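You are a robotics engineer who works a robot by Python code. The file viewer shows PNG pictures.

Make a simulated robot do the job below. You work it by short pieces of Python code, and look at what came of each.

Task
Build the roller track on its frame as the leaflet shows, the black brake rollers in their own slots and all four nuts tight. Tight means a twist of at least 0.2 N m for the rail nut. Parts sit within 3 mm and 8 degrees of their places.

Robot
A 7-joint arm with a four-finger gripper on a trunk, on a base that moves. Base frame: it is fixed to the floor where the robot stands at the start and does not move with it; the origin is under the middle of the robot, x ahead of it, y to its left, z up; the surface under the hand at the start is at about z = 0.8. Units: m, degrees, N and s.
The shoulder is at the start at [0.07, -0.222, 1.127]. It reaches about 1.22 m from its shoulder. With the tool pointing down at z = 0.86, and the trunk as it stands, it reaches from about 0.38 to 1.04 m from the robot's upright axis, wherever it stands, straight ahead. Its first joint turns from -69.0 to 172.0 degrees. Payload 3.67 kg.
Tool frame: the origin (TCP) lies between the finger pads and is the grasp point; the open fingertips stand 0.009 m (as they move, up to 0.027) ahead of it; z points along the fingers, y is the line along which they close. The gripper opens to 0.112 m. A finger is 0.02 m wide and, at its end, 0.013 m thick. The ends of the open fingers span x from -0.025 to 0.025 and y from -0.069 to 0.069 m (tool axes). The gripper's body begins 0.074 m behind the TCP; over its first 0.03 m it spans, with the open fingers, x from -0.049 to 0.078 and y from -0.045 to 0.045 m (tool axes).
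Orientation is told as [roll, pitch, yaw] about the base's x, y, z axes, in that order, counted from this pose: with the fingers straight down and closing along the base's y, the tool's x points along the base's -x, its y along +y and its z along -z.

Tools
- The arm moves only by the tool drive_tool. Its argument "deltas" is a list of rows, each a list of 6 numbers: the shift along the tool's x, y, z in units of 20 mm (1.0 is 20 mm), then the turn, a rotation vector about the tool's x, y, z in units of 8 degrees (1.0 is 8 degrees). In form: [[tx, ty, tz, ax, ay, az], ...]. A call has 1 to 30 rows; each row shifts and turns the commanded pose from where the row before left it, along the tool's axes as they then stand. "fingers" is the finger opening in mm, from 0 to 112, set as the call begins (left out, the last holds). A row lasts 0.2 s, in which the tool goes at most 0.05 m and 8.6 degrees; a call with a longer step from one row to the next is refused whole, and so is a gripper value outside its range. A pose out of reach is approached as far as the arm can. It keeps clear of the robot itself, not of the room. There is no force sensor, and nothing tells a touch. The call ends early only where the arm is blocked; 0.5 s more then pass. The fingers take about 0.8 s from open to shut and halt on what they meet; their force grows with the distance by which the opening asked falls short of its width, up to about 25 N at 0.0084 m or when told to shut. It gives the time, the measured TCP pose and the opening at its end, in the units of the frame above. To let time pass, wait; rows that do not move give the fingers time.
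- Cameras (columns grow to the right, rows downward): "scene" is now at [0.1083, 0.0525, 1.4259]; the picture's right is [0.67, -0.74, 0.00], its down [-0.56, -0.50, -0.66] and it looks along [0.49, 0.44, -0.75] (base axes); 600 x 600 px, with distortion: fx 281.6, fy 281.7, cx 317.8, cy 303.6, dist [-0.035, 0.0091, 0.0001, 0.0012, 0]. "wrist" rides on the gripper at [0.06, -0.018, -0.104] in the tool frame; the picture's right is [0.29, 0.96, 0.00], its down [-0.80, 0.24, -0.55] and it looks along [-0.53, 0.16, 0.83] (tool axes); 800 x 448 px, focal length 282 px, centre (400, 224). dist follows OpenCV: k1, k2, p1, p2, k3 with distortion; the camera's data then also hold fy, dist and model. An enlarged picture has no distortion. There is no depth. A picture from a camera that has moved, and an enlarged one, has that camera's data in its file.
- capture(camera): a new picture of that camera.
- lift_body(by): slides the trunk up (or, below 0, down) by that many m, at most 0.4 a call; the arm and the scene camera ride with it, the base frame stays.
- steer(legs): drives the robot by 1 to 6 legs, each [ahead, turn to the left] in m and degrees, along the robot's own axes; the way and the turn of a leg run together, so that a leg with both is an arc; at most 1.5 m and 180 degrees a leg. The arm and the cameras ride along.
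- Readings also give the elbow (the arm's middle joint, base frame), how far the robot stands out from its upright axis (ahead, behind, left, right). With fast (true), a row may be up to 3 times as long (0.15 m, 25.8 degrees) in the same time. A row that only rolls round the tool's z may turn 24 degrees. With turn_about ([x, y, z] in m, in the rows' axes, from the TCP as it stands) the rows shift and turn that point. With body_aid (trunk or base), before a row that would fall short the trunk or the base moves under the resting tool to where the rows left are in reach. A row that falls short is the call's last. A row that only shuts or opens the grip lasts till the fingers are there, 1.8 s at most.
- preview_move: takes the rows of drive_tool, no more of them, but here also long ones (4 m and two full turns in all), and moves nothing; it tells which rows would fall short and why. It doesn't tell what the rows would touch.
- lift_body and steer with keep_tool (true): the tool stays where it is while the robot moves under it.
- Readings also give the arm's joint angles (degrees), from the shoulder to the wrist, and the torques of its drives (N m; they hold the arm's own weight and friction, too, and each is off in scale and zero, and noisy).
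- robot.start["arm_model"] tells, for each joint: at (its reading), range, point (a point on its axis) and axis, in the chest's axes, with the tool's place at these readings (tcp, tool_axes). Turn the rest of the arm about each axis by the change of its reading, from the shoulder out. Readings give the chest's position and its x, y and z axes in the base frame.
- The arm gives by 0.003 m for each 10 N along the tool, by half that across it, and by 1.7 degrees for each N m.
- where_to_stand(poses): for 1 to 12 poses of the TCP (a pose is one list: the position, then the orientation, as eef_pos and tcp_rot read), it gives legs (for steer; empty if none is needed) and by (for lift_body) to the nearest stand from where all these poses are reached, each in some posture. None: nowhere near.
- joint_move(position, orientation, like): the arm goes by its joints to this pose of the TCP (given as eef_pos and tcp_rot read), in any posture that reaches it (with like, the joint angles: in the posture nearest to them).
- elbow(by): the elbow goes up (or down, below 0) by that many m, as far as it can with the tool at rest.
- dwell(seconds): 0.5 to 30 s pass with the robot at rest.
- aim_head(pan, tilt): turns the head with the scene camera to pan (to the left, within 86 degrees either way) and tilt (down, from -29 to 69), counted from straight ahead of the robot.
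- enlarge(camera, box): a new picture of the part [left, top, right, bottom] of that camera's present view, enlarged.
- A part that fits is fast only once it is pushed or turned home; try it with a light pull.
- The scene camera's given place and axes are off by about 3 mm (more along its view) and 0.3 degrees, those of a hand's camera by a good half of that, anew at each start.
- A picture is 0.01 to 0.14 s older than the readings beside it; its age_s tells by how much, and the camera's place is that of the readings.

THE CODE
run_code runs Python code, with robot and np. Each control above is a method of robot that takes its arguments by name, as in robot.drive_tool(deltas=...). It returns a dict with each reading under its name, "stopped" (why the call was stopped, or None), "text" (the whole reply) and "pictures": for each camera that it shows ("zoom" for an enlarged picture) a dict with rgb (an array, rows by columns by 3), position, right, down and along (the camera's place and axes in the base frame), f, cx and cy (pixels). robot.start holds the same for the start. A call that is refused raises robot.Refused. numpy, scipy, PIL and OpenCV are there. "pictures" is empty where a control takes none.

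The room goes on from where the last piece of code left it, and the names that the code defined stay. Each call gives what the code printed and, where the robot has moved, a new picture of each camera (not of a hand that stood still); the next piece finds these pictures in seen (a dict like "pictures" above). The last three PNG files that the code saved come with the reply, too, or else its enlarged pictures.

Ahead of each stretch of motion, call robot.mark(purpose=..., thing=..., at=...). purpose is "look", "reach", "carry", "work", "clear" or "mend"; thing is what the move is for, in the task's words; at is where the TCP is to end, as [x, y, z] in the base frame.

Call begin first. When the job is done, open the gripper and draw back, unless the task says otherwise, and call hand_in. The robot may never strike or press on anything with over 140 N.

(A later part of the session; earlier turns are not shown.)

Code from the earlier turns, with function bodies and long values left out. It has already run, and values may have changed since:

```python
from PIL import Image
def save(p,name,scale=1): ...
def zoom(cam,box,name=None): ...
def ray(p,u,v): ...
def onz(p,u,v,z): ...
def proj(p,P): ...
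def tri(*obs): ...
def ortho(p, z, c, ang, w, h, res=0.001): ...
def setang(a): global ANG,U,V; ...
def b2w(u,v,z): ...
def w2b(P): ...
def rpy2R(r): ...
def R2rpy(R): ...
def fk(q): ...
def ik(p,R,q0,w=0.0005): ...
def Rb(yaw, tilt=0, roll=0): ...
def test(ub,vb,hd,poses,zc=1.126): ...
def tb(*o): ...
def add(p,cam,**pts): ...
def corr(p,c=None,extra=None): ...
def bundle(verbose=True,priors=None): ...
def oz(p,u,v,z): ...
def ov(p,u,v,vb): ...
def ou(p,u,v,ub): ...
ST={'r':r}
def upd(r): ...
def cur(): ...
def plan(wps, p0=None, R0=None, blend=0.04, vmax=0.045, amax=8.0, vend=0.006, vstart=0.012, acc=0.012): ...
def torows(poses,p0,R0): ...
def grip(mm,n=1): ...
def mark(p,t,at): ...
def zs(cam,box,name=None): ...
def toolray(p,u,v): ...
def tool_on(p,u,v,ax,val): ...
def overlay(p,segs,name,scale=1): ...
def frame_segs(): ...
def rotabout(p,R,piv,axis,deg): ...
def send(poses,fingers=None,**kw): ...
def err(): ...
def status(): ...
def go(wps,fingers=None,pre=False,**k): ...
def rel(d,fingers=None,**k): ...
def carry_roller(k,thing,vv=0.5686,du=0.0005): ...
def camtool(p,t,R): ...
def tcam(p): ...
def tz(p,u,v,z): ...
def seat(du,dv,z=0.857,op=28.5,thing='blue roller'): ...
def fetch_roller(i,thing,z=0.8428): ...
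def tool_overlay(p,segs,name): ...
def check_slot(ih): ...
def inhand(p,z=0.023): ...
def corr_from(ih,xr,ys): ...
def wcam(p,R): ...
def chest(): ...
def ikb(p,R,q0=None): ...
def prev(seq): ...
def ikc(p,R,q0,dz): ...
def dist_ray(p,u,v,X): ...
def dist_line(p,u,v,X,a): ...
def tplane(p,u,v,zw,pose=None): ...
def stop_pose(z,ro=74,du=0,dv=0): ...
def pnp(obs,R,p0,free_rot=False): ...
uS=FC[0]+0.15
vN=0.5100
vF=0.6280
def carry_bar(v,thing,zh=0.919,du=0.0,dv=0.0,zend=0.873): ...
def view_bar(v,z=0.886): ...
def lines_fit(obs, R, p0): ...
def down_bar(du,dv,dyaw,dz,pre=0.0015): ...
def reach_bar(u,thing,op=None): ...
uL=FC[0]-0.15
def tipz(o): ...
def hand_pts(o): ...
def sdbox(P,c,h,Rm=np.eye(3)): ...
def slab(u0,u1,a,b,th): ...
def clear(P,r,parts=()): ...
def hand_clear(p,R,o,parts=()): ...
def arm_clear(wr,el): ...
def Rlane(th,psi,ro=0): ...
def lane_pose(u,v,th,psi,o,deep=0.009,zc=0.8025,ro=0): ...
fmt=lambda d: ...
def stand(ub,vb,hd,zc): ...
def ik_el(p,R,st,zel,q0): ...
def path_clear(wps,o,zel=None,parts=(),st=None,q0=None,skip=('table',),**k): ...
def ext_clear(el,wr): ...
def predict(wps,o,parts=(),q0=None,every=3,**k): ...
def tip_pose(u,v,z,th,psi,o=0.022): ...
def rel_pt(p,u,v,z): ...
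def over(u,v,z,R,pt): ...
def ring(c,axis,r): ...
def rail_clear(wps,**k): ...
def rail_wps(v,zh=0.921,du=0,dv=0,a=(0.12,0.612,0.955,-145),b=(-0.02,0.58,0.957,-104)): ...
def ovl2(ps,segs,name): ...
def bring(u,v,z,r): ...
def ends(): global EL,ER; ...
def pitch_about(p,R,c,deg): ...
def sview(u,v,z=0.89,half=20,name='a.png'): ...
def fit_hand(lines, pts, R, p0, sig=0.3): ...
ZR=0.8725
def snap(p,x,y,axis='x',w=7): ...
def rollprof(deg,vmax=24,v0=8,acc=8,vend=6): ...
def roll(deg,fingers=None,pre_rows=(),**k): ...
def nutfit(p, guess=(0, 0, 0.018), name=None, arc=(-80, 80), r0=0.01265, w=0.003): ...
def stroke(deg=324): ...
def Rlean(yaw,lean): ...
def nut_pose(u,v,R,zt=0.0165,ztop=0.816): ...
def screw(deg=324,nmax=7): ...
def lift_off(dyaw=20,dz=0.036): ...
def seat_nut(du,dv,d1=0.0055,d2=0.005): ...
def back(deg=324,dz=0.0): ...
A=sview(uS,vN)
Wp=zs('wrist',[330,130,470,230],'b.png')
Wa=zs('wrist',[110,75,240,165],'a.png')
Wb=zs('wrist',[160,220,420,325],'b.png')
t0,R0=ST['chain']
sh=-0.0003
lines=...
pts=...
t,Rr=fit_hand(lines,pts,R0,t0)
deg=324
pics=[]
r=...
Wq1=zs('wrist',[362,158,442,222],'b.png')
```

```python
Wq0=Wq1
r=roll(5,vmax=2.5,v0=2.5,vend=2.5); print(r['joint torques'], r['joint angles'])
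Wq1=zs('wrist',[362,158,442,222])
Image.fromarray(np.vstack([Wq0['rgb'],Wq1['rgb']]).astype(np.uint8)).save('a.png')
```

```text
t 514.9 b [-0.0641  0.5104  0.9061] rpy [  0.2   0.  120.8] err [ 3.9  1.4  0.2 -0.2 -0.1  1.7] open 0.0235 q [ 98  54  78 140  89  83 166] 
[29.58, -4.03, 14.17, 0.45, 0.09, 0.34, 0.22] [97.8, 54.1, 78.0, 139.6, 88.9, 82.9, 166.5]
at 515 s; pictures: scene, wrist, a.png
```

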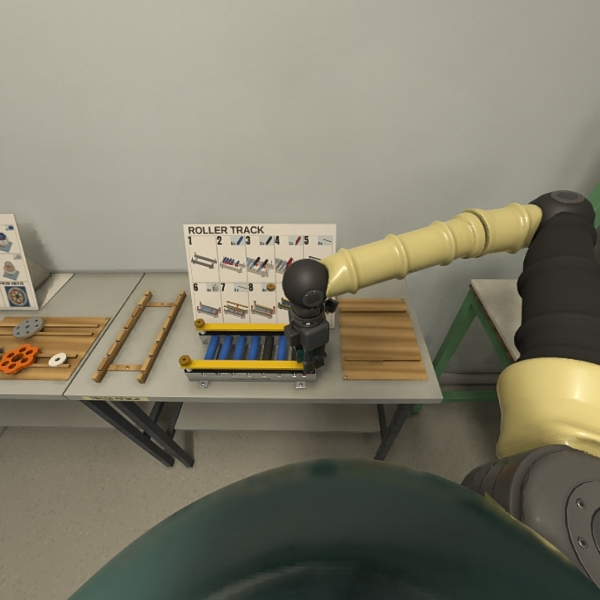

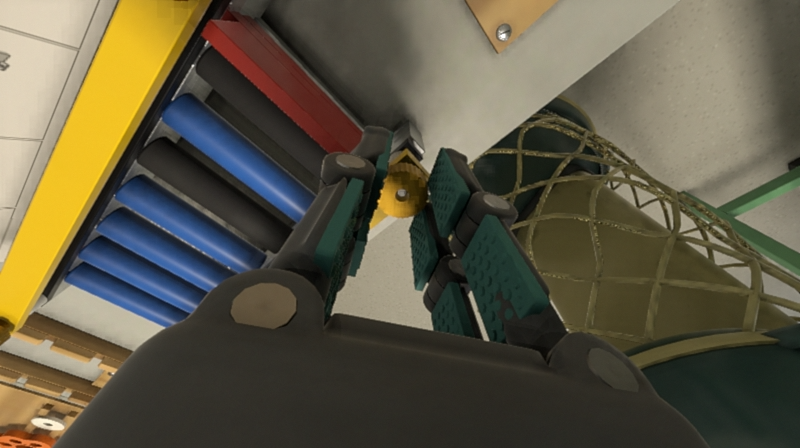

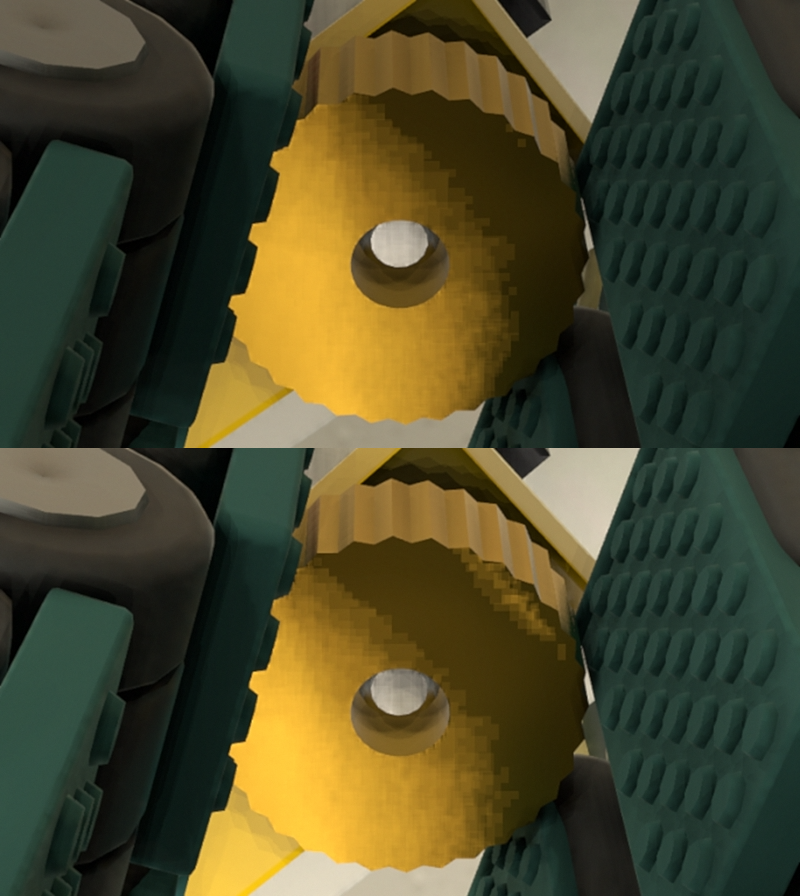

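```python
p0,R0=ST['chain']; b0=w2b(p0)
Tend=b2w(0.10,0.62,1.0)
mark('clear','roller track',Tend)
grip(40)
wps=[(b2w(b0[0],b0[1]+0.002,0.955),Rb(130)),(Tend,Rb(175))]
q=predict(wps,0.04,[],every=3,blend=0.025)
go(wps,blend=0.025,fingers=60)
A=zs('scene',[165,290,335,400],'a.png')
B=zs('scene',[170,215,345,335],'b.png')
C=zs('scene',[240,335,330,395],'c.png')
```

```text
t 515.4 b [-0.0631  0.511   0.906 ] rpy [  0.2   0.  119.8] err [ 4.9  2.   0.1 -0.2 -0.1  0.8] open 0.0396 q [ 98  54  78 140  89  83 167] 
0 [-0.07  0.51  0.91] [ 99  54  79 140  90  83 167] 0.0 [0.4  0.62 1.19] {'board': 85, 'leaf': 158, 'base': 159, 'shelf': 172}
3 [-0.04  0.53  0.96] [102  59  82 139  96  87 143] 0.0 [0.44 0.59 1.21] {'board': 118, 'shelf': 127, 'leaf': 164, 'base': 176}
6 [0.05 0.59 0.99] [104  71  83 136  97  91 106] 0.0 [0.52 0.53 1.19] {'shelf': 75, 'leaf': 135, 'board': 138, 'base': 171}
9 [0.1  0.62 1.  ] [105  77  84 133  98  94  85] 0.0 [0.56 0.49 1.19] {'shelf': 67, 'leaf': 133, 'board': 151, 'tray': 168}
10 [0.1  0.62 1.  ] [105  77  84 133  98  94  83] 0.0 [0.56 0.49 1.18] {'shelf': 67, 'leaf': 133, 'board': 152, 'tray': 166}
t 518.1 b [0.1015 0.6233 1.0007] rpy [  0.4   0.2 176. ] err [ 1.5  3.3  0.7  0.2 -0.4  0.9] open 0.0605 q [108  77  82 132  99  95  82]
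at 518 s; pictures: scene, wrist, a.png, b.png, c.png
```

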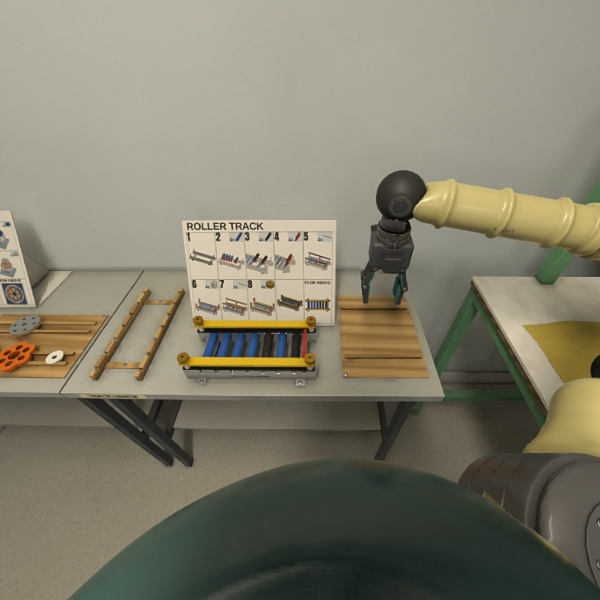

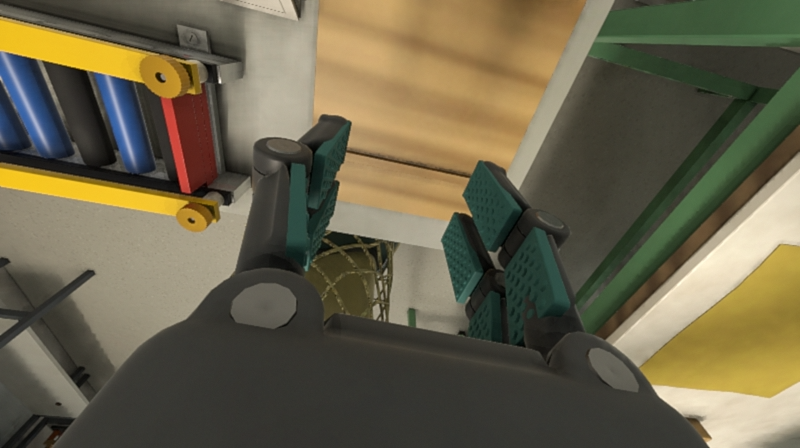

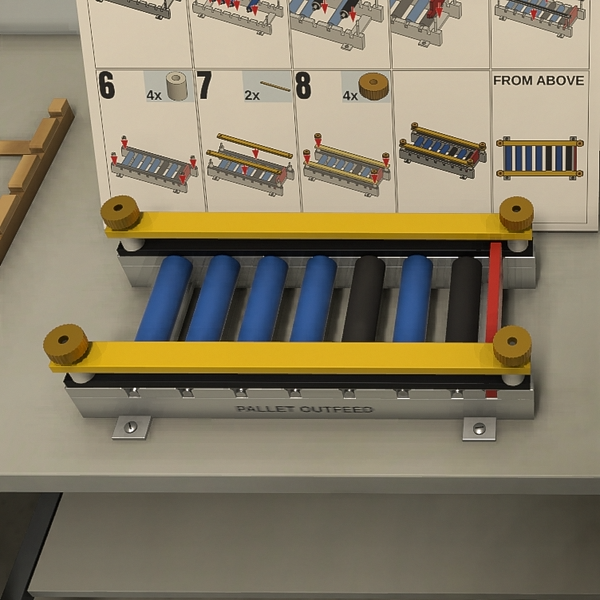

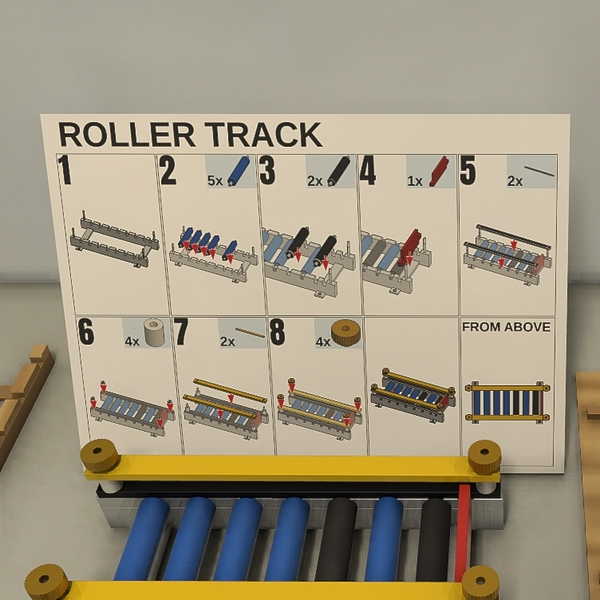

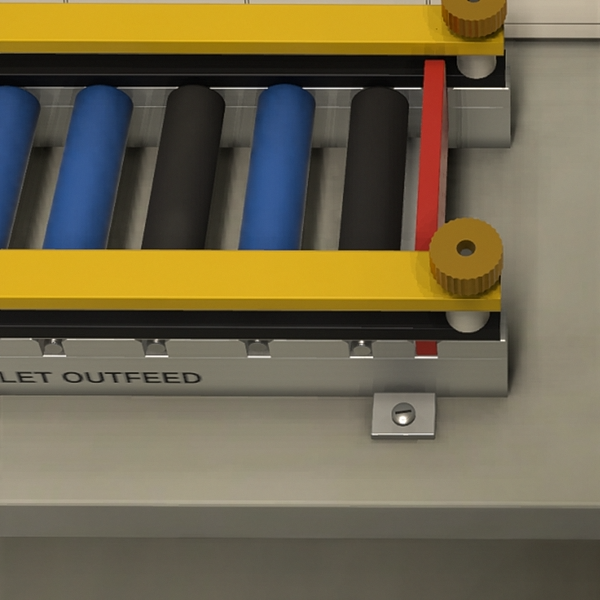

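```python
Z=[sview(u_,v_,0.875,half=18,name=None) for v_ in (vF,vN) for u_ in (uL,uS)]
im=np.vstack([np.hstack([Z[0]['rgb'],Z[1]['rgb']]),np.hstack([Z[2]['rgb'],Z[3]['rgb']])]).astype(np.uint8)
Image.fromarray(im).save('a.png')
L_=zs('scene',[298,285,338,325],'b.png')
Image.fromarray(robot.start['pictures']['scene']['rgb'].astype(np.uint8)).save('c.png')
```

```text
at 518 s; pictures: a.png, b.png, c.png
```

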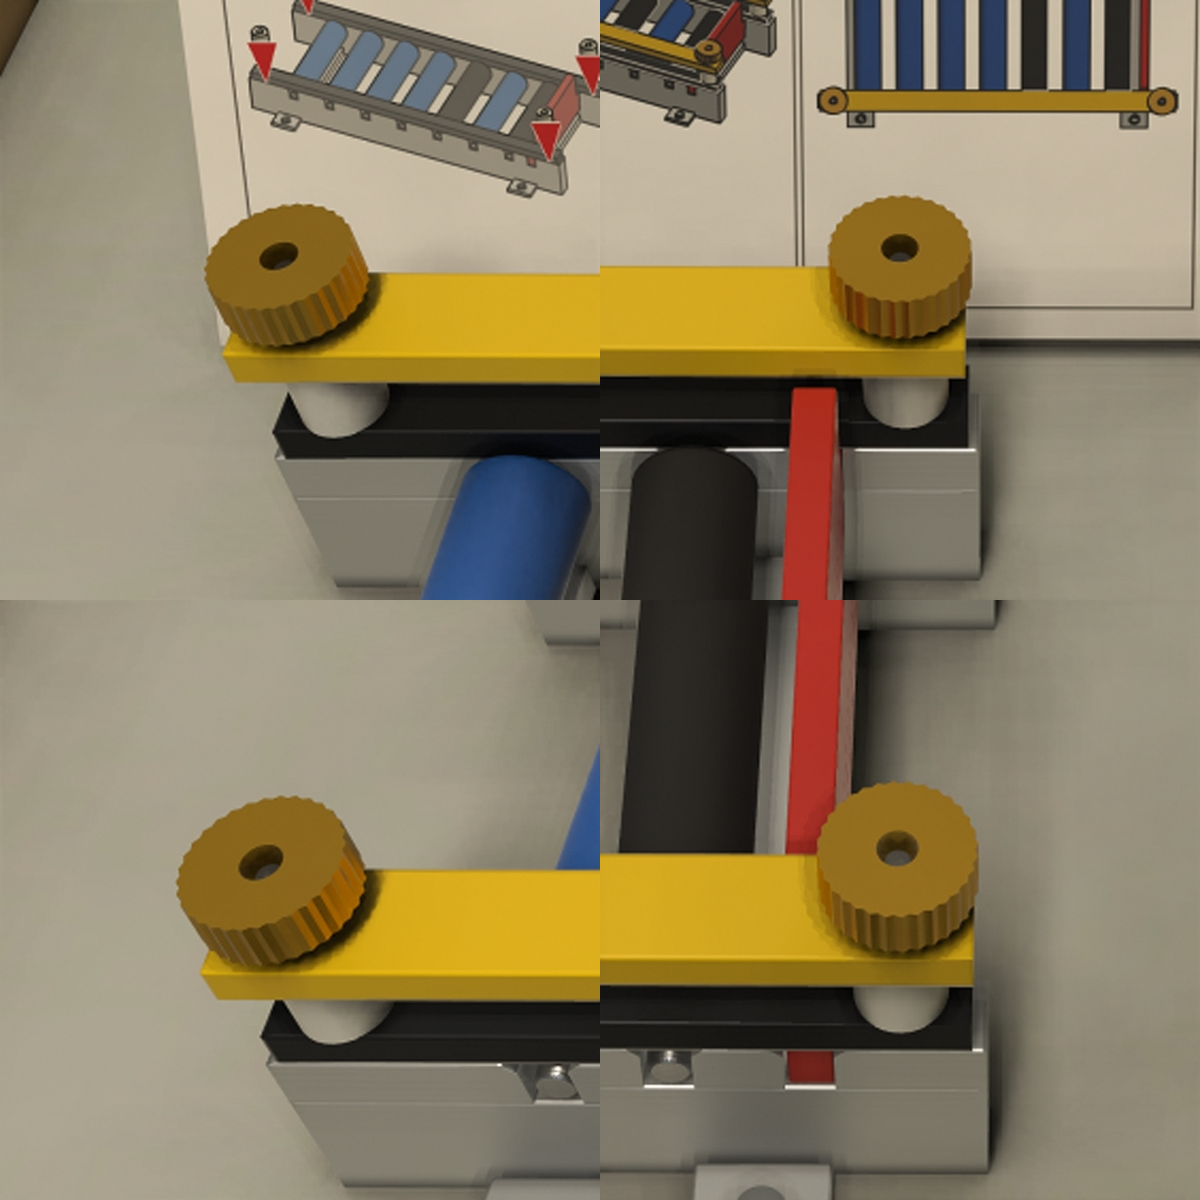

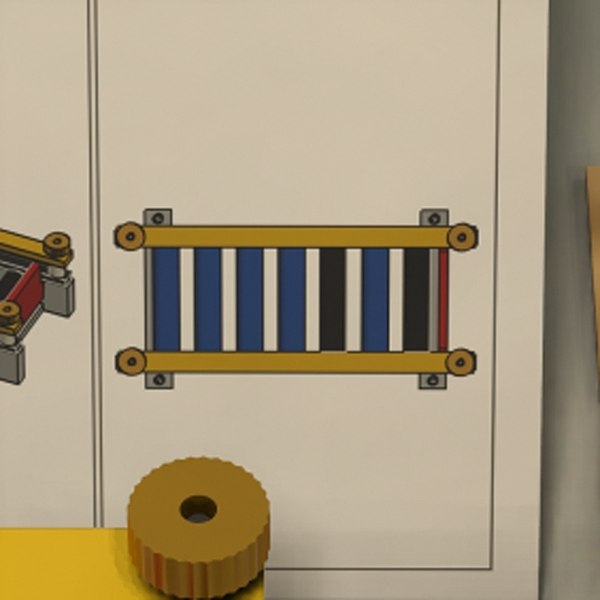

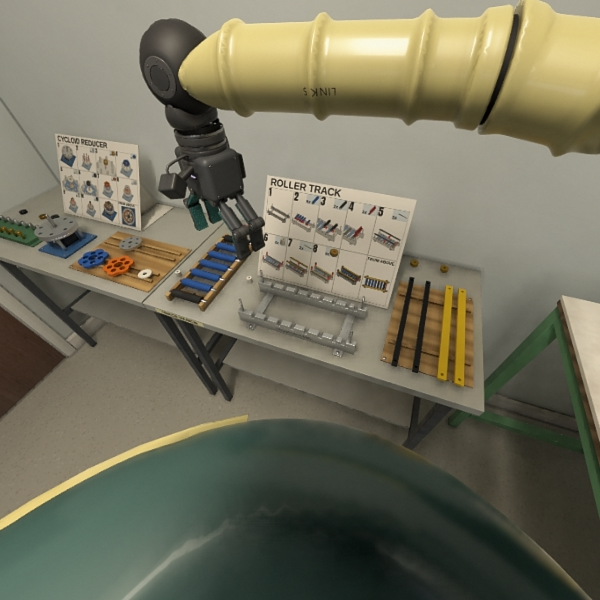

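Request:
hand_in()

```text
Handed in.
```

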